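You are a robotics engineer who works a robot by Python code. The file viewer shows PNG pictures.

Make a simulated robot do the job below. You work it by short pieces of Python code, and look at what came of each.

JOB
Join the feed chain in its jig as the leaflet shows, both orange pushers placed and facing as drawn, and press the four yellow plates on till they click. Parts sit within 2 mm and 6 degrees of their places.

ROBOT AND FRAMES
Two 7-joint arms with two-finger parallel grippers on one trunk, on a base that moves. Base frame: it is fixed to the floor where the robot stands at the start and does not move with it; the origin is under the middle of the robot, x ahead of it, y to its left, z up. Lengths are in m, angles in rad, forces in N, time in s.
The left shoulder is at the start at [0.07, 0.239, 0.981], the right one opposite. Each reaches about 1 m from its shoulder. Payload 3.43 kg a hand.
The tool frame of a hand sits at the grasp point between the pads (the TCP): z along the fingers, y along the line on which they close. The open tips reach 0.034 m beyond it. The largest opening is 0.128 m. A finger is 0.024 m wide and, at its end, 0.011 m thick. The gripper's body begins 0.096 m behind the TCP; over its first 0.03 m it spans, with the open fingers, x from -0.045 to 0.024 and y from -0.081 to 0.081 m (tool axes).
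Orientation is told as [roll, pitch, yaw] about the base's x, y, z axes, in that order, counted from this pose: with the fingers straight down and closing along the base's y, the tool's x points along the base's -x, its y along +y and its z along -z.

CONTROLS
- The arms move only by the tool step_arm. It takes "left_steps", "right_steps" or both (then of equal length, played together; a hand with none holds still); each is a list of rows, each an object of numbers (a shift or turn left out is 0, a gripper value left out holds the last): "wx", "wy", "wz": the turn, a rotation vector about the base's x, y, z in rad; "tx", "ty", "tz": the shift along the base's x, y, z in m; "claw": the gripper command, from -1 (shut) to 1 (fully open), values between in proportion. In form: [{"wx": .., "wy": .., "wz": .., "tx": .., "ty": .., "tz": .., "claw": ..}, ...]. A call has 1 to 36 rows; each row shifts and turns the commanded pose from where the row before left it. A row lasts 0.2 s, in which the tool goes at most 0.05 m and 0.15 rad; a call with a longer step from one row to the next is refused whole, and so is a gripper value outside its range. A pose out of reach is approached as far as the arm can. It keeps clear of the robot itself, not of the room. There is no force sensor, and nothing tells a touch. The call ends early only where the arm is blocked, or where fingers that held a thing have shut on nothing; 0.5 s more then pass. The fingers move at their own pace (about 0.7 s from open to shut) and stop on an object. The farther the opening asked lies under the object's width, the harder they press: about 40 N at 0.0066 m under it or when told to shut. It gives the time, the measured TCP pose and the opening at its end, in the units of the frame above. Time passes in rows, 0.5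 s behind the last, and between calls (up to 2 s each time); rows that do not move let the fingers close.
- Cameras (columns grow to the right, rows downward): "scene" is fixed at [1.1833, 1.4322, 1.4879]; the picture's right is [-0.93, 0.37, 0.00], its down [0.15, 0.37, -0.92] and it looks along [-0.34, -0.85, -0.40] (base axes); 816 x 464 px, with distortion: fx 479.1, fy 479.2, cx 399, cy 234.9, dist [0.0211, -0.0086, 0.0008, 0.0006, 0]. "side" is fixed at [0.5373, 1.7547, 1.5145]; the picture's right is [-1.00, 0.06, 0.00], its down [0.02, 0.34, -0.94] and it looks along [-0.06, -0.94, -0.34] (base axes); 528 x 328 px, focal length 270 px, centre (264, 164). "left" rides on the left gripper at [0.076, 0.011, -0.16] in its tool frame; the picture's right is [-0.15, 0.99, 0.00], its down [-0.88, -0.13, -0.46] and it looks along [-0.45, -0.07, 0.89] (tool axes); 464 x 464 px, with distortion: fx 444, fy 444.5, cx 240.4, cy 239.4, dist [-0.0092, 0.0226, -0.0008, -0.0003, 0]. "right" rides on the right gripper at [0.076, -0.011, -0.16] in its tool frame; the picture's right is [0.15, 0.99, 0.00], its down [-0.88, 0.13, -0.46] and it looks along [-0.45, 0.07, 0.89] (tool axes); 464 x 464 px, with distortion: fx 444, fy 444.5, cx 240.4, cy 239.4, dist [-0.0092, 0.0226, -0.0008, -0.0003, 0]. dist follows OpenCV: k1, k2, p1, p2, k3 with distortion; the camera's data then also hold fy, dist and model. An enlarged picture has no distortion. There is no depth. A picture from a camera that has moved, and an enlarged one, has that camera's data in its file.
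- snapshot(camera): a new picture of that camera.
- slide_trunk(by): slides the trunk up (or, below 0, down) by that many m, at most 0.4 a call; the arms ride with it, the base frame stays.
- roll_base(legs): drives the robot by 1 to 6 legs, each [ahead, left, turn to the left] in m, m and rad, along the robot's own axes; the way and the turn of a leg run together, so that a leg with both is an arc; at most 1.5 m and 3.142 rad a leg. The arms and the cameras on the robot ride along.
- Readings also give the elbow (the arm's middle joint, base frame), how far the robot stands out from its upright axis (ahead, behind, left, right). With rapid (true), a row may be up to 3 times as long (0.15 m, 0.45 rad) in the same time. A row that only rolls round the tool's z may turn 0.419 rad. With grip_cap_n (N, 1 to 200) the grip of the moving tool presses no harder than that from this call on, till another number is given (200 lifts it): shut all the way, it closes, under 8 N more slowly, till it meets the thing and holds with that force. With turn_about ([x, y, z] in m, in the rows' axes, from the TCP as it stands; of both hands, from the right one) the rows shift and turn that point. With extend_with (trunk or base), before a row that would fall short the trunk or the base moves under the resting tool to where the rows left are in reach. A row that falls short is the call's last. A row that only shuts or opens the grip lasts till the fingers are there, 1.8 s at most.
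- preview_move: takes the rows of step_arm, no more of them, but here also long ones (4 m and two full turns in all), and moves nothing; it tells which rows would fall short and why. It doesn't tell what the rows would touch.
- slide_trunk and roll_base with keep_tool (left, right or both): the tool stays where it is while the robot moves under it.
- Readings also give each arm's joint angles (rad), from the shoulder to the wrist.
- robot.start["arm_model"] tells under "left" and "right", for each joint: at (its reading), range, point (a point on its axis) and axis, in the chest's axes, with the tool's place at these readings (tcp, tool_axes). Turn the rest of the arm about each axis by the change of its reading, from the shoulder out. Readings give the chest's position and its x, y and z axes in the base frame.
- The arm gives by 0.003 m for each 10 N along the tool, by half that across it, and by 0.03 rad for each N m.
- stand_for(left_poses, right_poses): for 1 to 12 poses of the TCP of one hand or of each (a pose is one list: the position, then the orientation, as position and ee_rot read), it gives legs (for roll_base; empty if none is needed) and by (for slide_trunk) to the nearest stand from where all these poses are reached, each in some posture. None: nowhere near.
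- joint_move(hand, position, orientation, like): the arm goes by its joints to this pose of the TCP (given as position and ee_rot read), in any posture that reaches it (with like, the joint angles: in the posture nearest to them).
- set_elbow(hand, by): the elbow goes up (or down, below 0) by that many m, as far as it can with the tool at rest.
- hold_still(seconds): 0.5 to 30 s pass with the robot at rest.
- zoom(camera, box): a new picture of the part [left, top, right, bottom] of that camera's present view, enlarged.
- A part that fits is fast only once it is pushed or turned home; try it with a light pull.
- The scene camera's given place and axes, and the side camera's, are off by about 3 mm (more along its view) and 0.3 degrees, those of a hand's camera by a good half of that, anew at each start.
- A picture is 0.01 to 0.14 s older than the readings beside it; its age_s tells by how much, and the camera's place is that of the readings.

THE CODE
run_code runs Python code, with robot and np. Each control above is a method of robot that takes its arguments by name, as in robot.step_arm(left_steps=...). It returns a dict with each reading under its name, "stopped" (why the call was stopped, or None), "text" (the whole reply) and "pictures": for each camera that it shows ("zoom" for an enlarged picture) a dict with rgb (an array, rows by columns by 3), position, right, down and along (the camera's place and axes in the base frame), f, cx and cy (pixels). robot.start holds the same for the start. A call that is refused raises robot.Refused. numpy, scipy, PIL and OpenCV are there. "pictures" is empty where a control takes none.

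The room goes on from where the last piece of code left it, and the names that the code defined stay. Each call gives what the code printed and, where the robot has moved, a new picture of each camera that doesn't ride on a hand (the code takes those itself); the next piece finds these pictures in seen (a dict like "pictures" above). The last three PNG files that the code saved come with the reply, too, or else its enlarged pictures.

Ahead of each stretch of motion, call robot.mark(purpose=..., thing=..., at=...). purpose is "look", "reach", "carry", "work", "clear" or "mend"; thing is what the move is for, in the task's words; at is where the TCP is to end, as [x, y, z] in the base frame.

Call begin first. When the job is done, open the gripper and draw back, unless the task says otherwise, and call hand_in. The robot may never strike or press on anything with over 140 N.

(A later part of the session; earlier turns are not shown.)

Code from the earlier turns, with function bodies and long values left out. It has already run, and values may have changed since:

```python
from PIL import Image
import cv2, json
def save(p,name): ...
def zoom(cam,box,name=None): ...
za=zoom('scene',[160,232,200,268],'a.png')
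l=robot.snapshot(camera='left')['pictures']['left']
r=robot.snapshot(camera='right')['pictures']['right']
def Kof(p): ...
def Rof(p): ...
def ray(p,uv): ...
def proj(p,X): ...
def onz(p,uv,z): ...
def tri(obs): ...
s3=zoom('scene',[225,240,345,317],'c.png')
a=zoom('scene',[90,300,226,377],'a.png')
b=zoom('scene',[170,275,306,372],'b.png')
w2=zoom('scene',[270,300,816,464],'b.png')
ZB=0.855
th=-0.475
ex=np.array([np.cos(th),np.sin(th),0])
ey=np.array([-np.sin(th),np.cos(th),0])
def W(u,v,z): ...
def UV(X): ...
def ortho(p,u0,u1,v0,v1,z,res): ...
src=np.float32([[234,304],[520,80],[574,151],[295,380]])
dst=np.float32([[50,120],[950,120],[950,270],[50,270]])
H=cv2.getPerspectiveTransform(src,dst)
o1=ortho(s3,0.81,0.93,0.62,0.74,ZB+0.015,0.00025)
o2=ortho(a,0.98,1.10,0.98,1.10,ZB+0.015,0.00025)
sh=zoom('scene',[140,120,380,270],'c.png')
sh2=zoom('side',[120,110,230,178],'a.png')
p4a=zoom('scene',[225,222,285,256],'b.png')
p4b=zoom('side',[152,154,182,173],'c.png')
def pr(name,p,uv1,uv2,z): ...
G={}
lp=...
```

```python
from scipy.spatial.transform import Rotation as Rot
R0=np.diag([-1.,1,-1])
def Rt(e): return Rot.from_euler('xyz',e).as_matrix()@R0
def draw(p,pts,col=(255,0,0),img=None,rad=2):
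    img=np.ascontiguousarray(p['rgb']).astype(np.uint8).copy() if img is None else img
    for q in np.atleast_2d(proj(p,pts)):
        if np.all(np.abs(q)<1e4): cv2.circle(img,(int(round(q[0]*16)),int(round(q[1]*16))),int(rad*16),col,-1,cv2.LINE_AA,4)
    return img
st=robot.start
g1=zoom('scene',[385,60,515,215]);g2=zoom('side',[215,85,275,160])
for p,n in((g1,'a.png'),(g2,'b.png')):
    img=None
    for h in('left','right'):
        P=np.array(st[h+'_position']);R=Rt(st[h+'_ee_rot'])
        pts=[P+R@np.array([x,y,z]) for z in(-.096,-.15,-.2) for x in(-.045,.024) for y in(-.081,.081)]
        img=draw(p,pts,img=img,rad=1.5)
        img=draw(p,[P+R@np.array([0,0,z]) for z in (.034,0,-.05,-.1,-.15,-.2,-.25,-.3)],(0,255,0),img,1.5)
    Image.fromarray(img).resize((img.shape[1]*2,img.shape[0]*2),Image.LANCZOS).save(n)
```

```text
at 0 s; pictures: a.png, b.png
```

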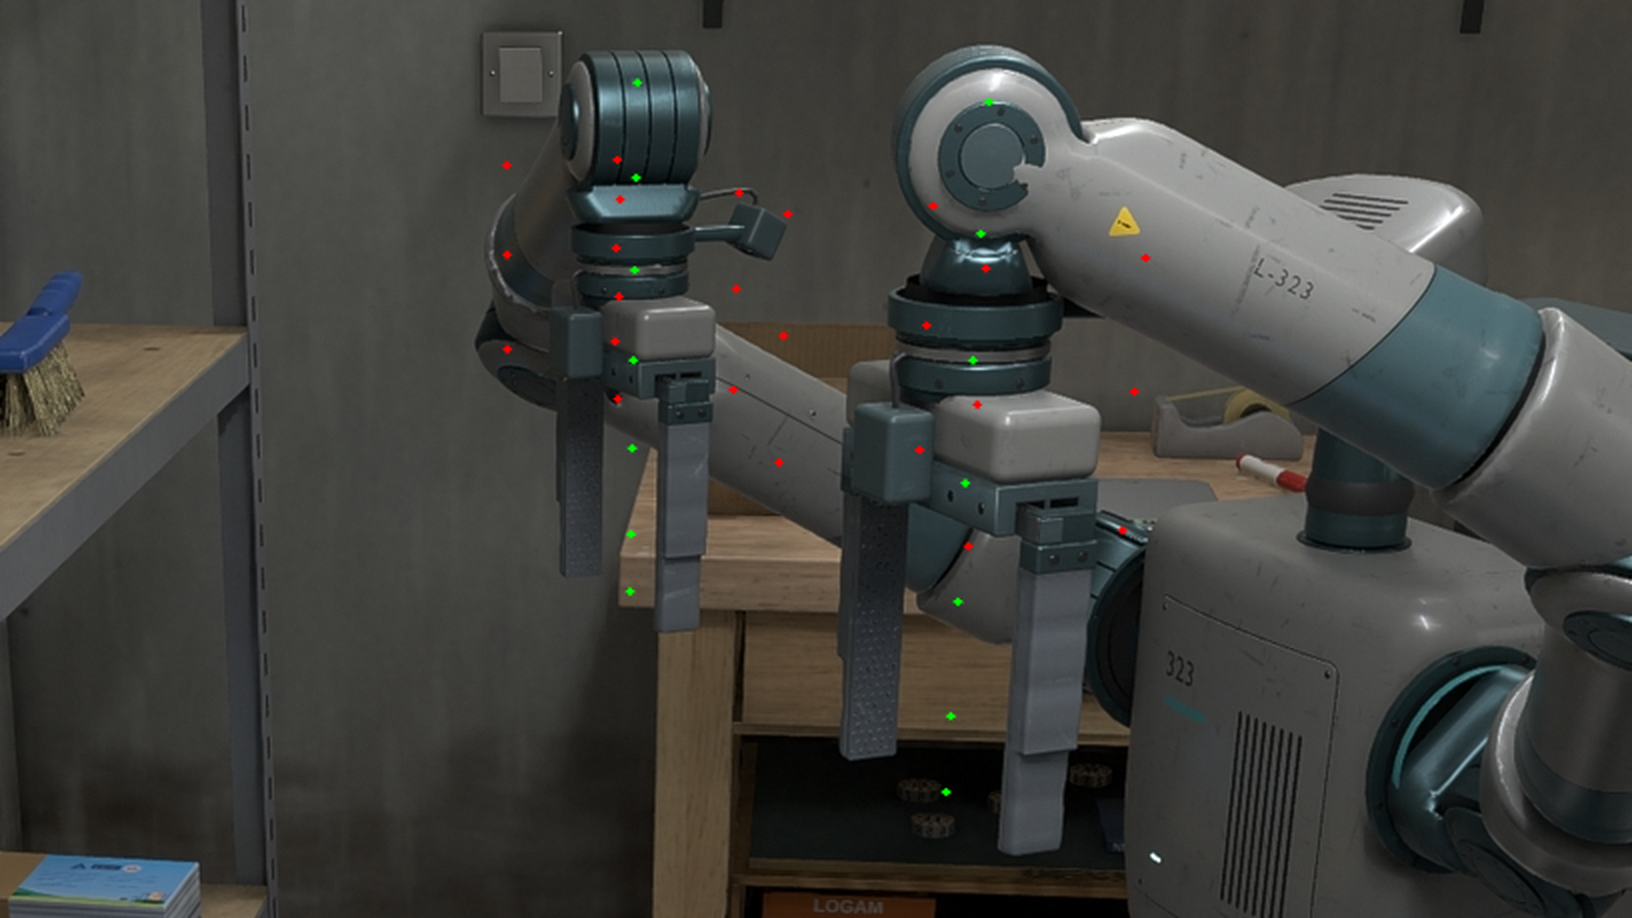

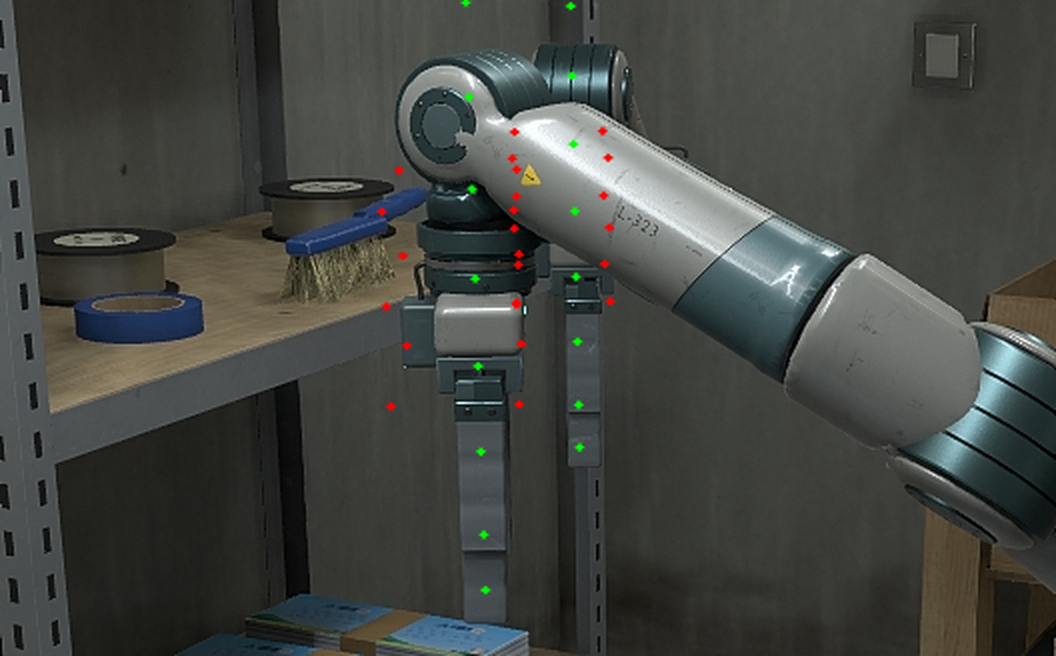

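```python
from scipy.optimize import least_squares
AM=robot.start['arm_model']
def fk(h,q):
    m=AM[h];R=np.eye(3);t=np.zeros(3);pts=[]
    for i in range(7):
        p=np.array(m['point'][i]);ax=np.array(m['axis'][i]);ax=ax/np.linalg.norm(ax)
        pts.append(R@p+t)
        Ri=Rot.from_rotvec(ax*(q[i]-m['at'][i])).as_matrix()
        t=R@(p-Ri@p)+t;R=R@Ri
    return R@np.array(m['tcp'])+t,R@np.array(m['tool_axes']).T,np.array(pts)
def ik(h,P,Rg,q0):
    rg=np.array(AM[h]['range']);mid=rg.mean(1);hw=(rg[:,1]-rg[:,0])/2
    def f(q):
        p,R,_=fk(h,q)
        return np.r_[(p-P)*100,Rot.from_matrix(R@Rg.T).as_rotvec()*30,0.15*((q-mid)/hw)**3,0.03*(q-q0)]
    s=least_squares(f,np.clip(q0,rg[:,0]+1e-3,rg[:,1]-1e-3),bounds=(rg[:,0],rg[:,1]))
    p,R,pts=fk(h,s.x)
    return s.x,np.linalg.norm(p-P),np.min(np.minimum(s.x-rg[:,0],rg[:,1]-s.x)),pts
poses=[(k,g[0][0],g[0][1],g[1]+(90 if k[0]=='Y' else 0)) for k,g in G.items()]+[('J',.787,.81,0),('J',.787,.545,0),('J',.787,.773,90),('J',.787,.545,90)]
for (bu,bv,cz) in [(0.32,0.64,1.13),(0.32,0.64,1.23)]:
    print(bu,bv,cz)
    for k,u,v,y in poses:
        out=[]
        for z in(0.89,0.99):
            q,e,mg,pts=ik('left',np.array([u-bu,v-bv,z-cz]),Rt([0,0,np.radians(y)]),np.array(AM['left']['at']))
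            out+= [round(e,4),round(mg,2)]
        print(k,round(y),np.array(out),q.round(2),(pts[3]+[bu,bv,cz]).round(2))
for uv in [(287,316),(322,368),(412,389),(477,369)]: print(onz(w2,uv,0.02))
```

```text
0.32 0.64 1.13
P1 -69 [0.   0.41 0.   0.44] [ 1.93  0.93 -1.77  2.07  1.81 -1.55 -0.09] [0.65 1.2  1.23]
P2 -41 [0.   0.33 0.   0.33] [ 1.93  1.26 -1.72  2.15  1.77 -1.67  0.17] [0.54 1.28 1.18]
P3 -6 [0.   0.5  0.   0.38] [ 1.9   1.07 -1.78  1.74  1.74 -1.63  0.56] [0.61 1.24 1.2 ]
P4 22 [0.   0.19 0.   0.18] [ 1.75 -0.23 -1.65  0.78  1.78 -1.62  1.39] [0.79 0.75 1.2 ]
Y1 21 [0.   0.59 0.   0.53] [ 1.89  0.49 -1.77  1.78  1.84 -1.47  1.61] [0.76 1.05 1.25]
Y2 68 [0.   0.57 0.   0.5 ] [ 1.92  0.74 -1.81  1.81  1.82 -1.51  2.21] [0.71 1.14 1.24]
Y3 116 [0.   0.12 0.   0.16] [ 1.93  0.69 -1.89  1.56  1.85 -1.49  2.84] [0.72 1.13 1.24]
Y4 56 [0.   0.52 0.   0.42] [ 1.92  0.99 -1.8   1.87  1.78 -1.58  1.84] [0.63 1.22 1.21]
B1 35 [0.   0.48 0.   0.48] [ 1.88  0.08 -1.73  1.56  1.88 -1.45  2.04] [0.8  0.88 1.26]
B2 15 [0.   0.56 0.   0.49] [ 1.83  0.35 -1.75  1.42  1.83 -1.52  1.3 ] [0.79 1.   1.23]
O1 -10 [0.   0.61 0.   0.56] [ 1.9   0.38 -1.74  1.84  1.85 -1.45  1.24] [0.78 1.01 1.26]
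O2 -87 [0.   0.5  0.   0.38] [ 1.8   0.73 -1.76  1.09  1.74 -1.62 -1.17] [0.72 1.14 1.2 ]
J 0 [0.   0.29 0.   0.33] [ 1.95  0.72 -1.76  2.19  1.84 -1.47  1.42] [0.71 1.14 1.25]
J 0 [0.   0.47 0.   0.48] [ 1.91  0.08 -1.69  1.81  1.88 -1.41  1.68] [0.79 0.88 1.27]
J 90 [0. 0. 0. 0.] [ 2.12  0.59 -1.97  2.16  1.92 -1.27  3.  ] [0.71 1.09 1.32]
J 90 [0. 0. 0. 0.] [ 2.27 -0.05 -2.11  1.81  2.27 -0.98  3.  ] [0.72 0.83 1.4 ]
0.32 0.64 1.23
P1 -69 [0.   0.45 0.   0.41] [ 1.69  0.94 -1.75  2.11  1.6  -1.46 -0.05] [0.66 1.21 1.26]
P2 -41 [0.   0.38 0.   0.33] [ 1.63  1.28 -1.67  2.18  1.57 -1.53  0.18] [0.54 1.28 1.24]
P3 -6 [0.   0.62 0.   0.5 ] [ 1.66  1.09 -1.71  1.77  1.6  -1.5   0.58] [0.61 1.24 1.25]
P4 22 [0.   0.17 0.   0.19] [ 1.59 -0.21 -1.65  0.83  1.64 -1.53  1.43] [0.8  0.76 1.24]
Y1 21 [0.   0.63 0.   0.59] [ 1.7   0.5  -1.77  1.81  1.65 -1.41  1.66] [0.77 1.06 1.28]
Y2 68 [0.   0.61 0.   0.57] [ 1.69  0.75 -1.77  1.84  1.63 -1.44  2.26] [0.72 1.15 1.27]
Y3 116 [0.   0.13 0.   0.12] [ 1.7   0.72 -1.79  1.59  1.67 -1.44  2.88] [0.73 1.14 1.27]
Y4 56 [0.   0.61 0.   0.52] [ 1.68  1.01 -1.73  1.9   1.6  -1.48  1.86] [0.64 1.22 1.25]
B1 35 [0.   0.48 0.   0.48] [ 1.69  0.08 -1.75  1.59  1.69 -1.4   2.1 ] [0.81 0.88 1.28]
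B2 15 [0.   0.62 0.   0.56] [ 1.66  0.36 -1.74  1.45  1.68 -1.45  1.34] [0.8  1.   1.26]
O1 -10 [0.   0.64 0.   0.61] [ 1.71  0.38 -1.77  1.88  1.65 -1.39  1.29] [0.79 1.01 1.28]
O2 -87 [0.  0.6 0.  0.5] [ 1.61  0.75 -1.68  1.13  1.64 -1.51 -1.15] [0.72 1.15 1.24]
J 0 [0.   0.33 0.   0.29] [ 1.72  0.73 -1.78  2.22  1.6  -1.42  1.48] [0.72 1.14 1.28]
J 0 [0.   0.47 0.   0.47] [ 1.71  0.07 -1.75  1.84  1.67 -1.37  1.74] [0.81 0.88 1.29]
J 90 [0.0105 0.     0.     0.    ] [ 2.24  0.34 -2.47  2.2   1.86 -0.75  3.  ] [0.72 1.   1.47]
J 90 [0. 0. 0. 0.] [ 2.22 -0.19 -2.32  1.84  2.26 -0.71  3.  ] [0.73 0.77 1.47]
[ 0.2689 -0.108   0.02  ]
[0.2822 0.12   0.02  ]
[0.0981 0.2757 0.02  ]
[-0.115   0.2815  0.02  ]
at 0 s; pictures: none, as the robot has not moved
```

```python
BU,BV,CZ=0.34,0.60,1.16
for yaw,tilt,wr in [(70,30,(0.30,-0.37,0.03)),(60,30,(0.30,-0.37,0.03)),(60,25,(0.30,-0.37,0.03))]:
    Rg=Rt([0,-np.radians(tilt),np.radians(yaw)])
    P=np.array(wr)+Rg[:,2]*0.236
    q,e,mg,pts=ik('right',P,Rg,np.array(AM['right']['at']))
    print(q.round(2),round(e,4),round(mg,2),'elbow',pts[3]+[BU,BV,CZ],'tip',P+Rg[:,2]*.034+[BU,BV,CZ])
    cam=dict(position=P+[BU,BV,CZ]+Rg@np.array([.076,-.011,-.16]),right=Rg@np.array([.147,.989,0]),down=Rg@np.array([-.88,.131,-.456]),along=Rg@np.array([-.452,.067,.889]),f=444,cx=240,cy=239)
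    print(cam['position'],proj(cam,[[.787,.83,.88],[.787,.53,.88],[1.0,.477,.87],[.9,.75,.86]]))
def rows_to(P0,Ra,P1,Rb,n,claw=None):
    rv=Rot.from_matrix(Rb@Ra.T).as_rotvec();d=np.array(P1)-np.array(P0)
    s=np.linspace(0,1,n+1);s=0.5-0.5*np.cos(np.pi*s);ds=np.diff(s)
    out=[]
    for k in ds:
        r_=dict(zip(('wx','wy','wz','tx','ty','tz'),map(float,np.r_[rv,d]*k)))
        if claw is not None:r_['claw']=claw
        out.append(r_)
    return out
Rg=Rt([0,-np.radians(30),np.radians(65)]);P=np.array([0.30,-0.37,0.03])+Rg[:,2]*0.236+[0,0,0.981]
rr=rows_to(st['right_position'],Rt(st['right_ee_rot']),P,Rg,14)
print(P,robot.preview_move(right_steps=rr)['text'])
```

```text
[ 0.6   0.8   0.02  2.51 -1.29  2.01 -3.  ] 0.0295 0.0 elbow [0.6018 0.051  0.9343] tip [0.6862 0.3569 0.9562]
[0.6408 0.2001 1.0862] [[247.2332 361.8388]
 [180.7177 257.2612]
 [-47.5746 230.876 ]
 [158.1366 329.3301]]
[ 0.51  0.81  0.1   2.51 -1.41  2.01 -3.  ] 0.0257 0.0 elbow [0.579  0.0482 0.9199] tip [0.7075 0.3469 0.9562]
[0.6356 0.2004 1.0862] [[321.2634 365.6513]
 [242.6714 265.8237]
 [ 33.5061 259.8614]
 [229.1759 338.3557]]
[ 0.5   0.88  0.06  2.51 -1.41  2.01 -3.  ] 0.0257 0.0 elbow [0.5672 0.0291 0.938 ] tip [0.6971 0.3288 0.9453]
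[0.6311 0.1927 1.089 ] [[317.3761 407.3419]
 [236.8438 306.5865]
 [ 28.9746 301.9022]
 [223.9929 379.8972]]
[ 0.3499 -0.2631  0.8066] right hand would fall short: row 9, 10, 11, 12, 13 (row 9: joint 4 at its end (1 is at the shoulder); short by 0.005 m and 0.017 rad; the last pose is in reach with the trunk moved by -0.15 m; with extend_with the robot looks for a place from which the rows are in reach)
at 0 s; pictures: scene, side
```

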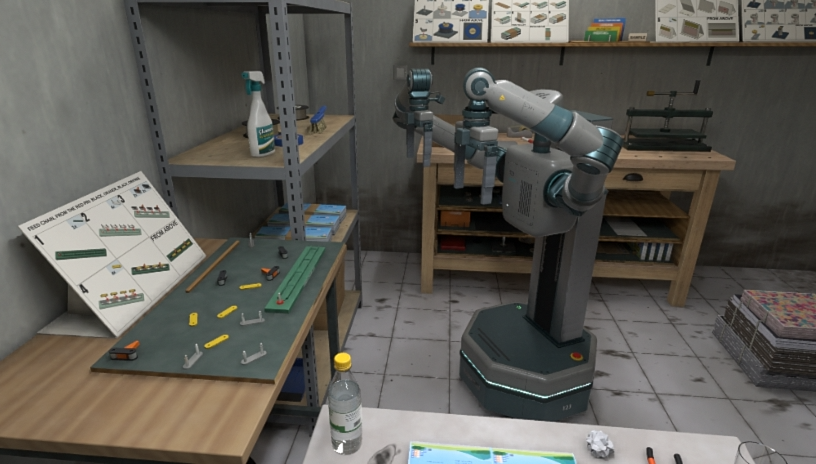

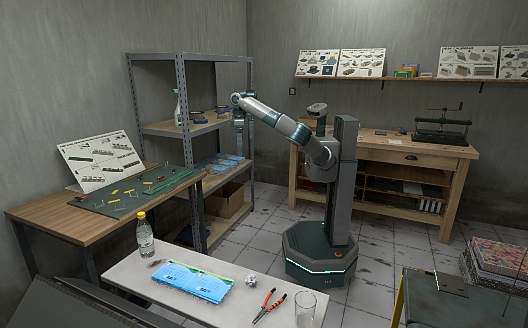

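```python
Ppark=np.array([0.35,-0.40,0.90])
for yaw in(0,-30):
    Rg=Rt([0,0,np.radians(yaw)])
    q,e,mg,pts=ik('right',Ppark-[0,0,.981],Rg,np.array(AM['right']['at']))
    print(q.round(2),round(e,4),round(mg,2),'elbow',pts[3]+[BU,BV,CZ])
    rr=rows_to(st['right_position'],Rt(st['right_ee_rot']),Ppark,Rg,14)
    print(robot.preview_move(right_steps=rr)['text'])
goal=W(BU,BV,0);print(goal)
# arc leg: body-frame constant twist
dth=th+0.003
Vm=np.array([[np.sin(dth),-(1-np.cos(dth))],[1-np.cos(dth),np.sin(dth)]])/dth
leg=np.linalg.solve(Vm,goal[:2]);print(leg)
for s in np.linspace(0.1,1,10):
    a_=dth*s;Vs=np.array([[np.sin(a_),-(1-np.cos(a_))],[1-np.cos(a_),np.sin(a_)]])/dth
    c=Vs@leg;R2=np.array([[np.cos(a_),-np.sin(a_)],[np.sin(a_),np.cos(a_)]])
    print(UV(np.r_[c,0])[:2],UV(np.r_[c+R2@Ppark[:2],0])[:2],UV(np.r_[c+R2@np.array([.58,.415]),0])[:2])
```

```text
[ 2.02  1.4  -1.52  2.36 -1.15  1.86 -2.12] 0.0 0.15 elbow [ 0.4989 -0.0574  1.207 ]
every row is in reach
[ 2.04  1.4  -1.54  2.36 -1.15  1.85 -1.59] 0.0 0.15 elbow [ 0.4984 -0.0574  1.2079]
every row is in reach
[0.5768 0.3781 0.    ]
[0.4768 0.5072]
[0.0208 0.0664] [ 0.5052 -0.1523] [0.3763 0.6847]
[0.0447 0.1318] [ 0.5182 -0.1096] [0.429  0.7326]
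[0.0716 0.196 ] [ 0.5332 -0.0675] [0.4839 0.7779]
[0.1016 0.2588] [ 0.5502 -0.0261] [0.5408 0.8207]
[0.1344 0.3202] [0.5692 0.0144] [0.5997 0.8607]
[0.1702 0.3799] [0.59   0.0539] [0.6604 0.8978]
[0.2087 0.4379] [0.6127 0.0925] [0.7228 0.9321]
[0.2499 0.494 ] [0.6371 0.1299] [0.7868 0.9634]
[0.2937 0.548 ] [0.6633 0.1661] [0.8521 0.9916]
[0.34 0.6 ] [0.6912 0.2011] [0.9188 1.0167]
at 0 s; pictures: scene, side
```

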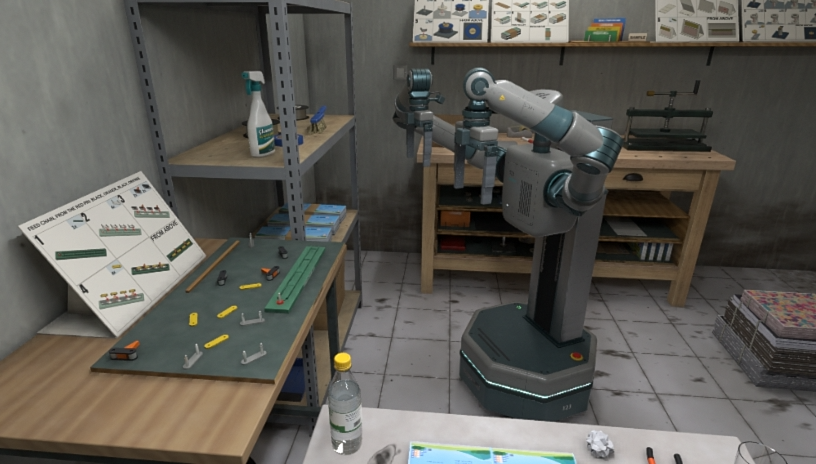

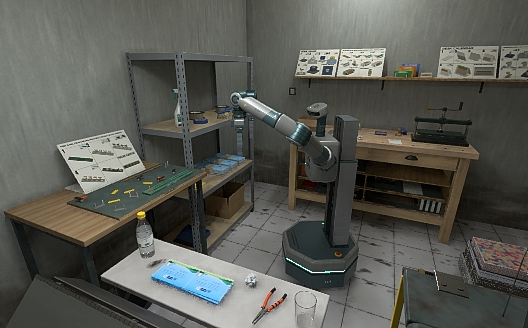

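```python
b1,b2=onz(w2,(237,191),0),onz(w2,(611,210),0);print(UV(b1),UV(b2),UV(np.array([.16,-.66,1.03])))
assert UV(np.array([.16,-.66,1.03]))[1]-max(UV(b1)[1],UV(b2)[1])>0.17
robot.mark(purpose='reach',thing='first grey pin link',at=list(map(float,W(.78,.82,1.12))))
rr=rows_to(st['right_position'],Rt(st['right_ee_rot']),Ppark,Rt([0,0,0]),14)
lr=rows_to(st['left_position'],Rt(st['left_ee_rot']),[0.45,0.23,0.95],Rt([0,0,0]),14)
o=robot.step_arm(left_steps=lr,right_steps=rr);print(o['stopped'])
o=robot.slide_trunk(by=0.17);print(o['stopped'])
o=robot.roll_base(legs=[[float(leg[0]),float(leg[1]),float(dth)]]);print(o['text'])
def snap(name=None,cam='left'):
    o=robot.snapshot(camera=cam);p=o['pictures'][cam]
    if name: save(p,name)
    return p
L0=snap('a.png')
```

```text
[ 0.4743 -0.7454  0.    ] [-0.9743 -0.7416  0.    ] [ 0.4441 -0.5138  1.03  ]
None
None
t: 11.2
left_position: [1.0816, 0.379, 1.1215]
left_ee_rot: [0.0, 0.005, -0.472]
left_opening: 0.1281
left_joint angles: [2.419, 0.808, -2.021, 2.145, 2.15, -1.456, 1.171]
left_elbow: [1.0769, 0.7185, 1.3783]
right_position: [0.7053, -0.1395, 1.0723]
right_ee_rot: [0.0, 0.003, -0.472]
right_opening: 0.1281
right_joint angles: [2.086, 1.419, -1.569, 2.374, -1.136, 1.862, -2.122]
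right_elbow: [0.4161, -0.275, 1.2024]
trunk travel left (down, up): [-0.632, 0.308]
robot x, y, heading: [0.5733, 0.3837, -0.472]
stands out: [0.502, 0.299, 0.609, 0.731]
chest position: [0.5794, 0.3771, 1.1506]
chest axes: [[0.8901, -0.4558, -0.0029], [0.4558, 0.8901, 0.0004], [0.0024, -0.0017, 1.0]]
at 11 s; pictures: scene, side, a.png
```

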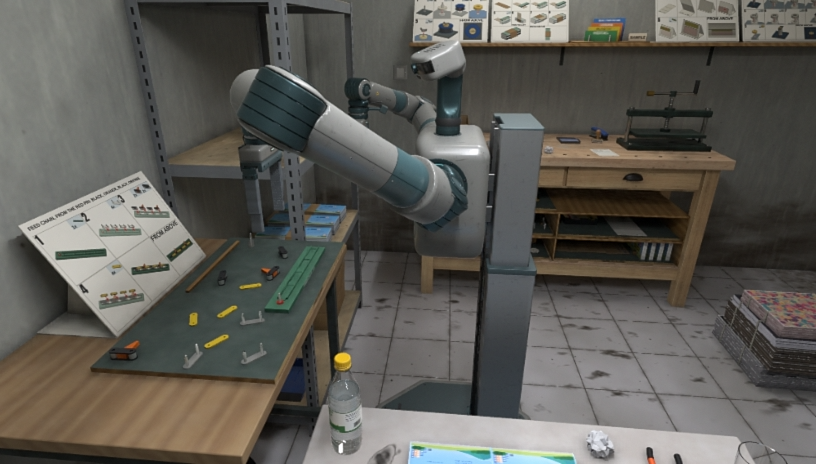

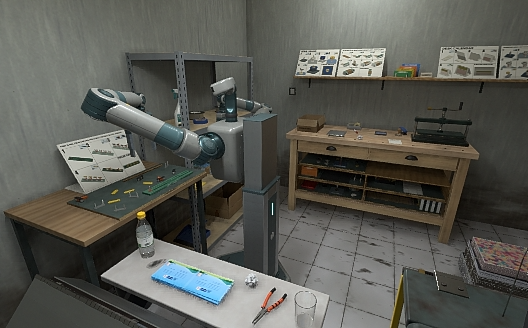

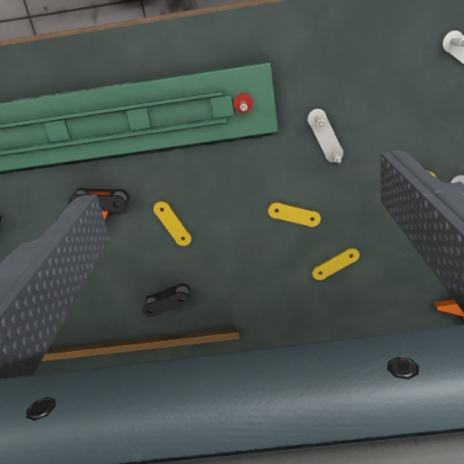

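```python
o=robot.zoom(camera='left',box=[190,65,268,143]);print(o.keys());print(o['text'])
h1=o['pictures']['zoom']
h2=zoom('left',[286,96,364,174]);h3=zoom('left',[255,175,333,253]);h4=zoom('left',[133,185,211,263]);h5=zoom('left',[297,225,375,303]);h6=zoom('left',[100,80,178,158])
def tile(ps,name,n=3):
    ims=[np.asarray(p['rgb'] if isinstance(p,dict) else p).astype(np.uint8) for p in ps]
    while len(ims)%n: ims.append(np.zeros_like(ims[0]))
    Image.fromarray(np.vstack([np.hstack(ims[i:i+n]) for i in range(0,len(ims),n)])).save(name)
tile([h1,h2,h3,h4,h5,h6],'a.png')
for p in (L0,h1,h2): print({k:v for k,v in p.items() if k!='rgb'})
print(repr(list(h1['right'])),repr(list(h1['position'])))
```

```text
dict_keys(['stopped', 'text', '5.95 times; it has an f, cx and cy of its own', 'pictures'])
5.95 times; it has an f, cx and cy of its own
{'position': array([1.0208, 0.4217, 1.2814]), 'right': array([ 0.5805,  0.8143, -0.0016]), 'down': array([ 0.7262, -0.5168,  0.4532]), 'along': array([ 0.3682, -0.2643, -0.8914]), 'f': 444.0, 'cx': 240.4, 'cy': 239.4, 'fy': 444.5, 'dist': array([-0.0092,  0.0226, -0.0008, -0.0003,  0.    ]), 'model': 'radial', 'age_s': 0.045}
{'position': array([1.0208, 0.4217, 1.2814]), 'right': array([ 0.5805,  0.8143, -0.0016]), 'down': array([ 0.7262, -0.5168,  0.4532]), 'along': array([ 0.3682, -0.2643, -0.8914]), 'f': 2641.5, 'cx': 299.6, 'cy': 1036.6, 'age_s': 0.045}
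{'position': array([1.0208, 0.4217, 1.2814]), 'right': array([ 0.5805,  0.8143, -0.0016]), 'down': array([ 0.7262, -0.5168,  0.4532]), 'along': array([ 0.3682, -0.2643, -0.8914]), 'f': 2638.7, 'cx': -271.0, 'cy': 851.5, 'age_s': 0.045}
[np.float64(0.5805), np.float64(0.8143), np.float64(-0.0016)] [np.float64(1.0208), np.float64(0.4217), np.float64(1.2814)]
at 11 s; pictures: a.png
```

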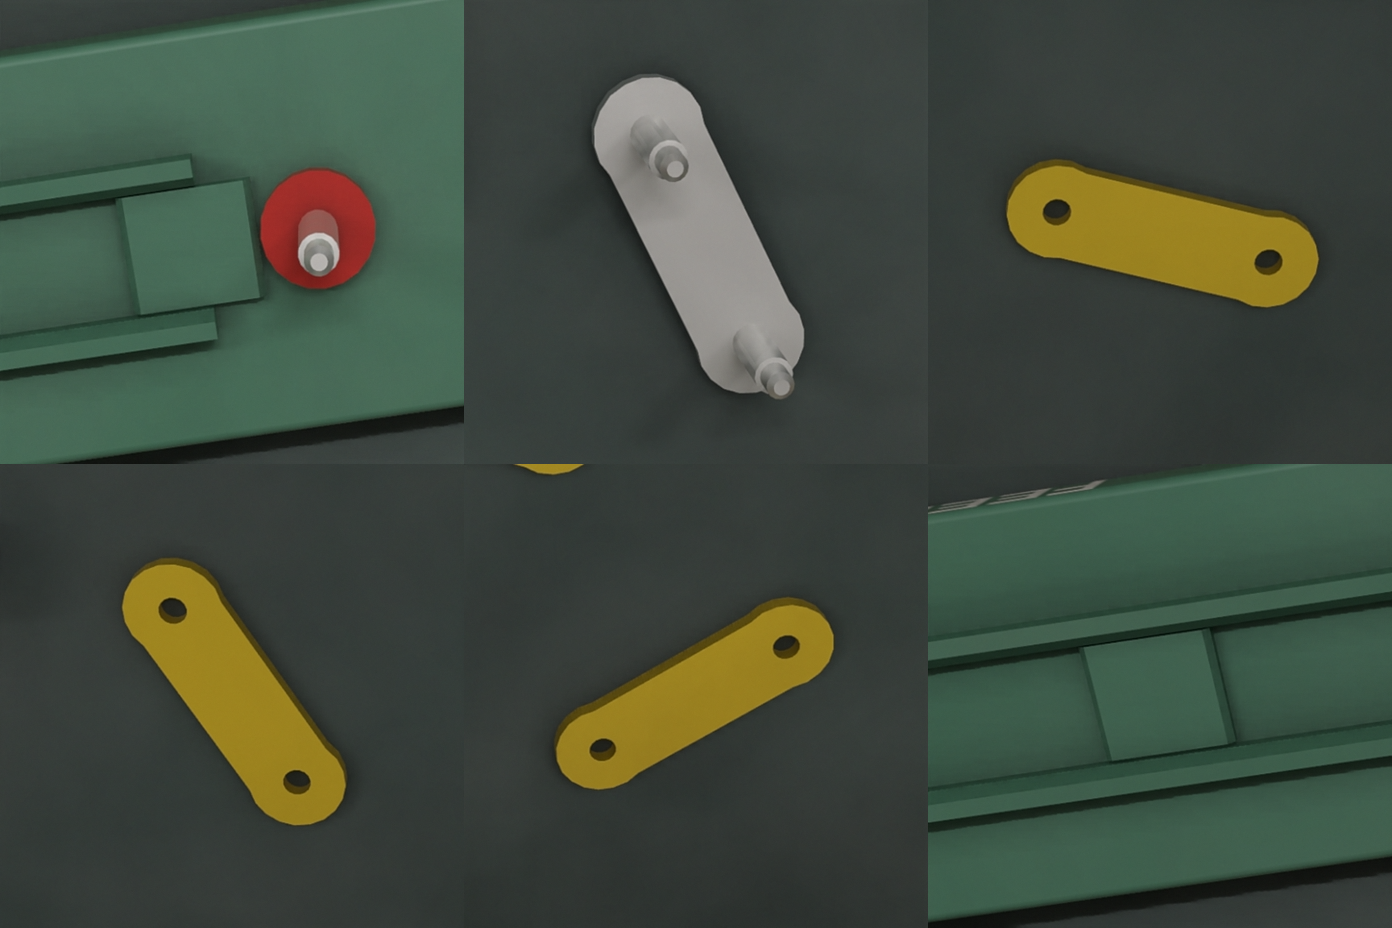

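```python
pairs={'red':[(h1,(319,262)),(s3,(372.5,314.5))],'P1a':[(h2,(675-464,169)),(b,(509,171.5))],'P1b':[(h2,(781-464,387)),(b,(428,182.5))],
'Y2a':[(h3,(1056.5-928,212)),(b,(385,154))],'Y2b':[(h3,(1268-928,262)),(b,(328,190))],
'Y1a':[(h4,(172.5,610-464)),(b,(502,48))],'Y1b':[(h4,(296.5,782-464)),(b,(430,57))],
'Y3a':[(h5,(602.5-464,749.5-464)),(b,(198,187))],'Y3b':[(h5,(786-464,646.5-464)),(b,(197,227))]}
T={}
for k,v in pairs.items():
    X,rs=tri(v);T[k]=UV(X);print(k,UV(X),round(rs[0],4))
for k in('P1','Y1','Y2','Y3'):print(k,np.linalg.norm(T[k+'a']-T[k+'b']))
f1=zoom('left',[50,180,128,258]);f2=zoom('left',[355,135,433,213])
Pn=np.array([1.0816,0.379,1.1215]);Rn=Rt([0,0.005,-0.472])
ims=[]
for p,s in((f1,-1),(f2,1)):
    ims.append(cv2.resize(draw(p,[Pn+Rn@np.array([x,s*y,.034]) for x in(-.012,.012) for y in(.064,.075)],rad=1.5),None,fx=1.6,fy=1.6,interpolation=cv2.INTER_CUBIC))
tile(ims,'a.png',2)
print(Rn.T@(L0['position']-Pn),Rof(L0)@Rn)
```

```text
red [0.7867 0.8335 0.8951] 0.0002
P1a [0.8119 0.8998 0.8835] 0.0002
P1b [0.8475 0.9139 0.884 ] 0.0004
Y2a [0.8994 0.852  0.8585] 0.0006
Y2b [0.914  0.8877 0.8588] 0.0007
Y1a [0.8819 0.7343 0.8561] 0.0008
Y1b [0.9178 0.7491 0.8568] 0.0008
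Y3a [0.9804 0.8918 0.8592] 0.0009
Y3b [0.9631 0.9264 0.8594] 0.0008
P1 0.03821854484329647
Y1 0.03882088589914621
Y2 0.03853612439128372
Y3 0.03861478900743668
[ 0.0744  0.0104 -0.1595] [[-0.1468  0.9892  0.0009]
 [-0.8795 -0.1301 -0.4576]
 [-0.4526 -0.068   0.8891]]
at 11 s; pictures: a.png
```

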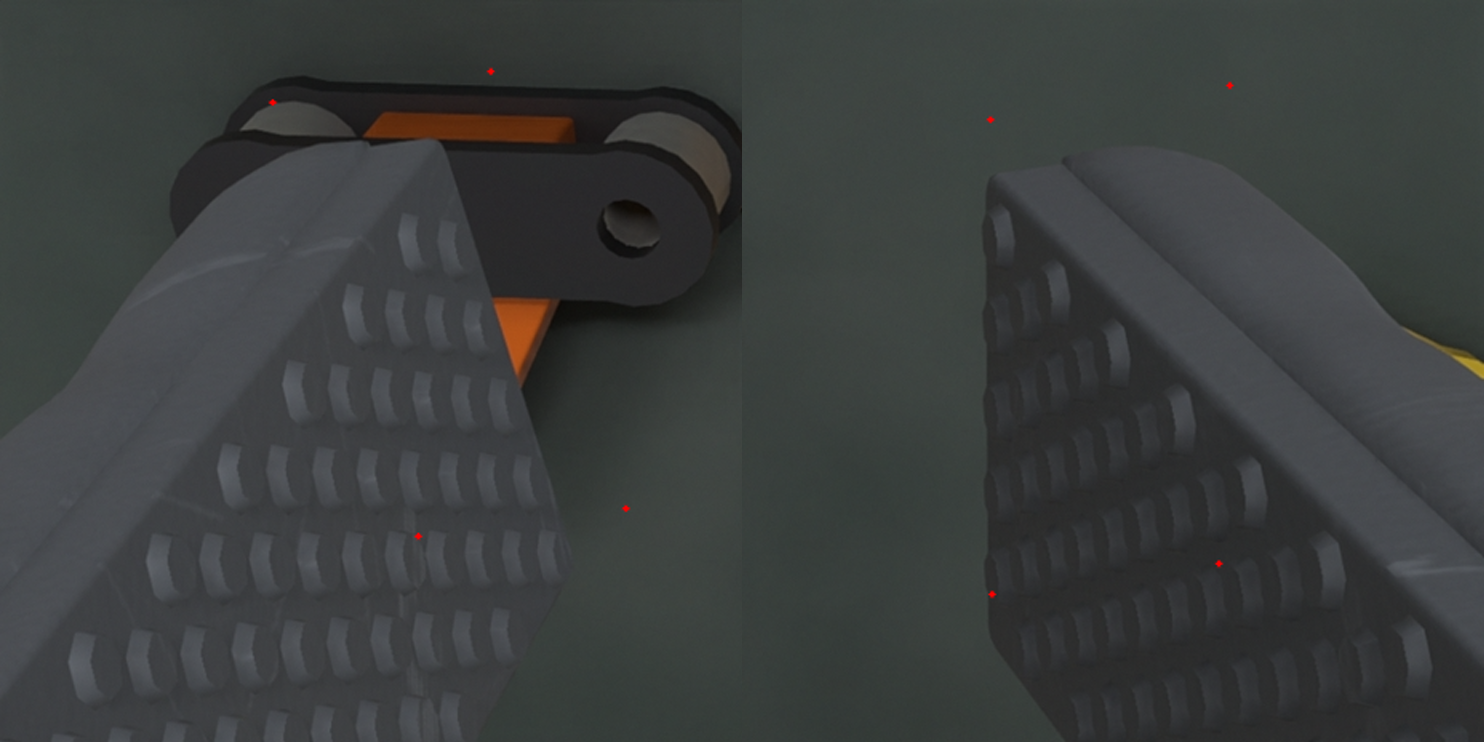

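```python
Ps=np.array(st['left_position']);Rs=Rt(st['left_ee_rot'])
print(Rs.T@(l['position']-Ps),Rof(l)@Rs)
Ps=np.array(st['right_position']);Rs=Rt(st['right_ee_rot'])
print(Rs.T@(r['position']-Ps),Rof(r)@Rs)
o=robot.snapshot(camera='left');print(o['text'],o.keys())
o=robot.hold_still(seconds=0.5);print(o['text'])
p=snap();print({k:v for k,v in p.items() if k!='rgb'})
Pn=np.array(o['left_position']);Rn=Rt(o['left_ee_rot'])
print(Rn.T@(p['position']-Pn),Rof(p)@Rn)
```

```text
[ 0.0742  0.0105 -0.1613] [[-0.1453  0.9894  0.0003]
 [-0.8804 -0.1291 -0.4564]
 [-0.4515 -0.0666  0.8898]]
[ 0.0767 -0.0134 -0.1595] [[ 0.1464  0.9891 -0.0017]
 [-0.8795  0.1294 -0.458 ]
 [-0.4528  0.0685  0.8889]]
taken dict_keys(['stopped', 'text', 'taken', 'pictures'])
t: 11.7
left_position: [1.0811, 0.3789, 1.1218]
left_ee_rot: [0.0, 0.003, -0.472]
left_opening: 0.1281
left_joint angles: [2.419, 0.81, -2.021, 2.147, 2.15, -1.456, 1.171]
left_elbow: [1.0769, 0.7185, 1.3783]
right_position: [0.7049, -0.1395, 1.0723]
right_ee_rot: [0.0, 0.003, -0.472]
right_opening: 0.1281
right_joint angles: [2.086, 1.419, -1.567, 2.374, -1.136, 1.862, -2.122]
right_elbow: [0.4161, -0.275, 1.2024]
trunk travel left (down, up): [-0.632, 0.308]
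robot x, y, heading: [0.5733, 0.3837, -0.472]
stands out: [0.501, 0.299, 0.609, 0.732]
chest position: [0.5791, 0.3771, 1.1506]
chest axes: [[0.8901, -0.4558, -0.0027], [0.4558, 0.8901, 0.0006], [0.0021, -0.0018, 1.0]]
{'position': array([1.0203, 0.4217, 1.2816]), 'right': array([ 0.5806,  0.8142, -0.0014]), 'down': array([ 0.7259, -0.5168,  0.4537]), 'along': array([ 0.3687, -0.2645, -0.8912]), 'f': 444.0, 'cx': 240.4, 'cy': 239.4, 'fy': 444.5, 'dist': array([-0.0092,  0.0226, -0.0008, -0.0003,  0.    ]), 'model': 'radial', 'age_s': 0.023}
[ 0.0741  0.0105 -0.1596] [[-0.1469  0.9892  0.001 ]
 [-0.8801 -0.1302 -0.4563]
 [-0.4513 -0.0679  0.8899]]
at 12 s; pictures: scene, side
```

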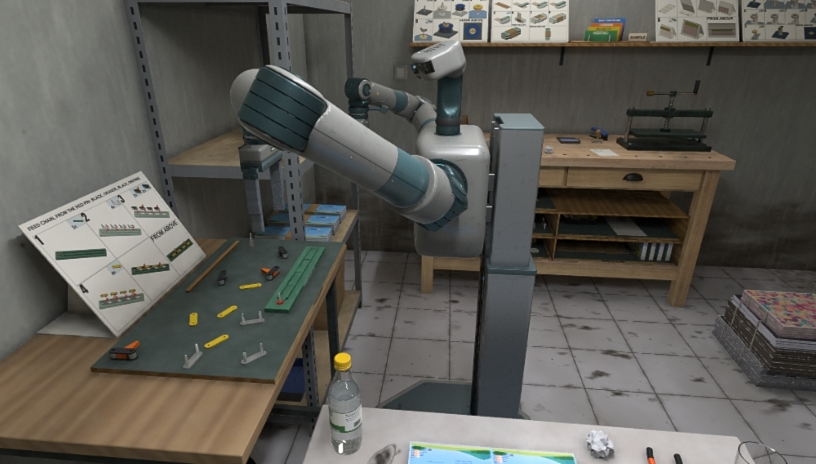

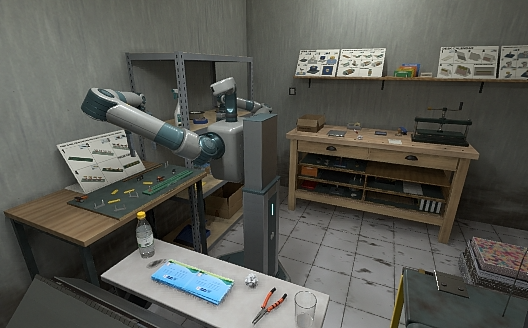

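```python
az=np.radians(8.42);tl=np.arcsin(0.4563)
MR=np.array([[-np.sin(az),np.cos(az),0],[-np.cos(tl)*np.cos(az),-np.cos(tl)*np.sin(az),-np.sin(tl)],[-np.sin(tl)*np.cos(az),-np.sin(tl)*np.sin(az),np.cos(tl)]])
MP=np.array([.076,.011,-.16])
def intool(p):
    q=dict(p);q['position']=MP;q['right'],q['down'],q['along']=MR;return q
for p,uv in[(f1,(440,137)),(f1,(572,562)),(f2,(986-742,176)),(f2,(989-742,640))]:
    print(onz(intool(p),(np.array(uv)+.5)/1.6-.5,.034))
def toolpose(p):
    R=Rof(p).T@MR;U_,_,V_=np.linalg.svd(R);R=U_@V_
    return np.array(p['position'])-R@MP,R
def eul(R):
    e=Rot.from_matrix(Rot.from_euler('z',-th).as_matrix()@R@R0).as_euler('xyz');return np.degrees(e)
p=snap();P,R=toolpose(p);print(UV(P),eul(R))
# mosaic of the jig from here
def mosaic(ps,u0,u1,v0,v1,z,res):
    out=None
    for p in ps:
        im=ortho(p,u0,u1,v0,v1,z,res);q=dict(p);m=np.zeros(p['rgb'].shape,np.uint8);m[3:-3,3:-3]=255;q['rgb']=m
        mk=ortho(q,u0,u1,v0,v1,z,res)[...,0]>250
        if out is None: out=np.zeros_like(im)
        out[mk]=im[mk]
    return out
def zat(X,half=39,cam='left',base=None):
    base=base or snap(cam=cam);c=proj(base,X);H_,W_=base['rgb'].shape[:2];hx=half;hy=half*H_/W_
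    cx=float(np.clip(c[0],hx,W_-hx));cy=float(np.clip(c[1],hy,H_-hy))
    return zoom(cam,[cx-hx,cy-hy,cx+hx,cy+hy])
J0=[zat(W(.787,v,.867),base=p) for v in(.83,.78,.73,.68,.63)]
Image.fromarray(mosaic(J0,.75,.82,.59,.87,.869,.0002)).save('a.png')
```

```text
[ 0.0108 -0.0667  0.034 ]
[-0.0129 -0.0668  0.034 ]
[0.0111 0.0648 0.034 ]
[-0.0127  0.0648  0.034 ]
[0.79   0.8307 1.1214] [-0.0567  0.1755  0.1435]
at 12 s; pictures: a.png
```

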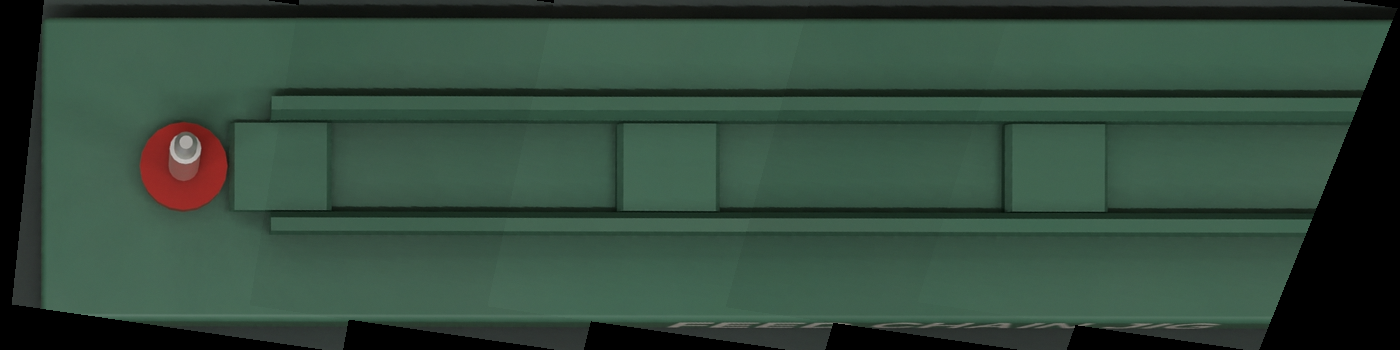

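```python
MP=np.array([.0769,.012,-.16])
def Ry(yaw): return Rt([0,0,th+np.radians(yaw)])
def claw_of(op): return float(np.clip(op/0.064-1,-1,1))
def cur():
    return toolpose(snap())
def blend(pts,rad):
    pts=[np.array(p,float) for p in pts];out=[pts[0]]
    for i in range(1,len(pts)-1):
        a_,b_,c_=pts[i-1],pts[i],pts[i+1];la=np.linalg.norm(a_-b_);lc=np.linalg.norm(c_-b_)
        ra=min(rad,la*0.5);rc=min(rad,lc*0.5)
        A=b_+(a_-b_)*ra/max(la,1e-9);C=b_+(c_-b_)*rc/max(lc,1e-9)
        for t in np.linspace(0,1,15): out.append((1-t)**2*A+2*t*(1-t)*b_+t*t*C)
    out.append(pts[-1]);out=np.array(out)
    s=np.r_[0,np.cumsum(np.linalg.norm(np.diff(out,axis=0),axis=1))]+np.arange(len(out))*1e-12
    return out,s
def plan(P0,Ra,vias,Rb,vmax=0.035,rad=0.04,op=None,op_from=0.0,nmin=3,rot=(0,1)):
    pts,s=blend([P0]+list(vias),rad);rv=Rot.from_matrix(Rb@Ra.T).as_rotvec()
    def ease(t,a_=0.3):
        t=np.clip(t,0,1);v=1/(1-a_)
        return np.where(t<a_,v*t*t/(2*a_),np.where(t>1-a_,1-v*(1-t)**2/(2*a_),v*(t-a_/2)))
    for n in range(nmin,80):
        t=np.linspace(0,1,n+1);e=ease(t);er=ease((t-rot[0])/(rot[1]-rot[0]),0.2)
        Q=np.stack([np.interp(e*s[-1],s,pts[:,k]) for k in range(3)],1)
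        dq=np.diff(Q,axis=0);dr=np.diff(er)[:,None]*rv
        if np.linalg.norm(dq,axis=1).max()<=vmax and np.linalg.norm(dr,axis=1).max()<=0.14: break
    rows=[]
    for i in range(n):
        r_=dict(zip(('wx','wy','wz','tx','ty','tz'),map(float,np.r_[dr[i],dq[i]])))
        if op is not None and t[i]>=op_from: r_['claw']=claw_of(op)
        rows.append(r_)
    return rows
LOG=[]
def run(rows,**kw):
    global last
    o=robot.step_arm(left_steps=rows,**kw);last=o
    p=snap();P,R=toolpose(p);LOG.append((o['left_position'],o['left_ee_rot'],P,R))
    print('stop',o['stopped'],'| cam-tcp',UV(P),eul(R).round(2),'| read',UV(np.array(o['left_position'])),'op',o['left_opening'],'q',o['left_joint angles'],'chest z',o['chest position'][2])
    return o
def mark(purpose,thing,at): robot.mark(purpose=purpose,thing=thing,at=[float(x) for x in at])
P,R=cur();tg=W(.8297,.9068,.942)
rows=plan(P,R,[tg+[0,0,.04],tg],Ry(-68.5),op=0.064)
print(len(rows),robot.preview_move(left_steps=rows)['text'])
mark('reach','first grey pin link',W(.8297,.9068,.90))
o=run(rows);print(o['text'],o['pictures'].keys())
L1=snap('a.png')
```

```text
11 every row is in reach
stop None | cam-tcp [0.8263 0.9069 0.9427] [  0.33   0.13 -68.47] | read [0.8264 0.9075 0.9425] op 0.064 q [2.028, 1.002, -2.072, 2.178, 1.703, -1.346, -0.094] chest z 1.15
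t: 14.2
left_position: [1.15, 0.4291, 0.9425]
left_ee_rot: [0.003, 0.0, -1.669]
left_opening: 0.064
left_joint angles: [2.028, 1.002, -2.072, 2.178, 1.703, -1.346, -0.094]
left_elbow: [1.1147, 0.7601, 1.2495]
right_position: [0.7049, -0.1392, 1.0725]
right_ee_rot: [0.0, 0.003, -0.472]
right_opening: 0.1281
right_joint angles: [2.086, 1.421, -1.569, 2.375, -1.138, 1.861, -2.122]
right_elbow: [0.4139, -0.2773, 1.1993]
left joints allow a turn about the tool's z of: [2.793, -3.142]
trunk travel left (down, up): [-0.632, 0.308]
robot x, y, heading: [0.5733, 0.3838, -0.472]
stands out: [0.557, 0.299, 0.664, 0.731]
chest position: [0.5797, 0.378, 1.15]
chest axes: [[0.8901, -0.4558, -0.0027], [0.4558, 0.8901, 0.0003], [0.0023, -0.0016, 1.0]] dict_keys([])
at 14 s; pictures: scene, side, a.png
```

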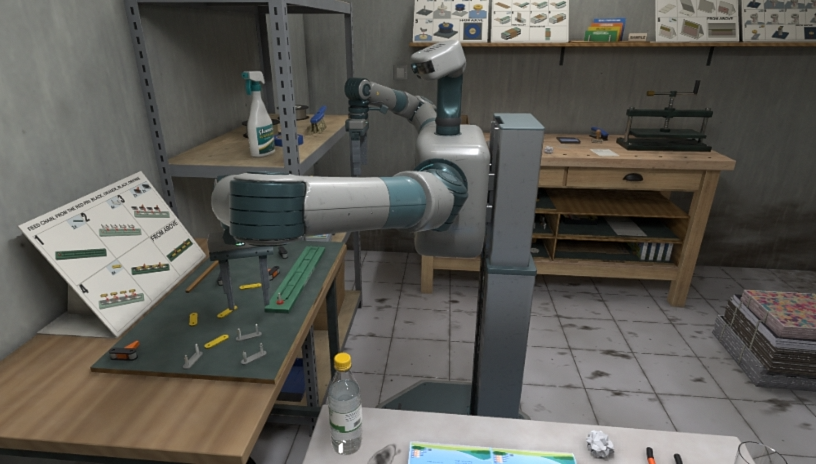

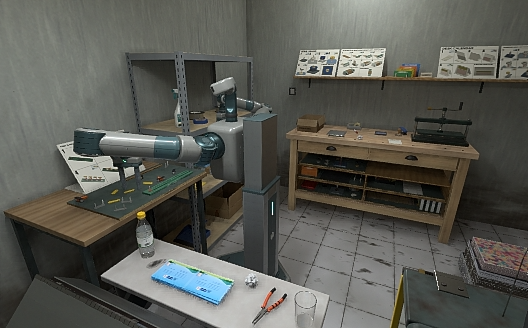

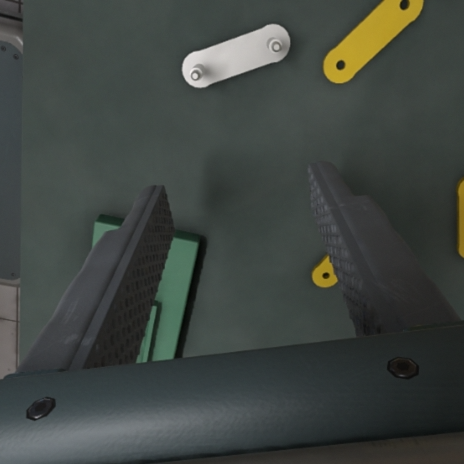

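```python
bs=zoom('scene',[170,275,306,372],'a.png')
ba=zoom('scene',[90,220,350,390],'b.png')
k1=zoom('left',[165,30,243,108]);k2=zoom('left',[235,10,313,88]);k3=zoom('left',[120,165,198,243]);k4=zoom('left',[280,145,358,223]);k5=zoom('left',[330,0,408,78]);k6=zoom('left',[285,235,363,313])
tile([k1,k2,k5,k3,k4,k6],'c.png')
P,R=toolpose(k1);print(UV(P),eul(R))
```

```text
[0.8263 0.9069 0.9427] [  0.3314   0.1259 -68.4705]
at 14 s; pictures: a.png, b.png, c.png
```

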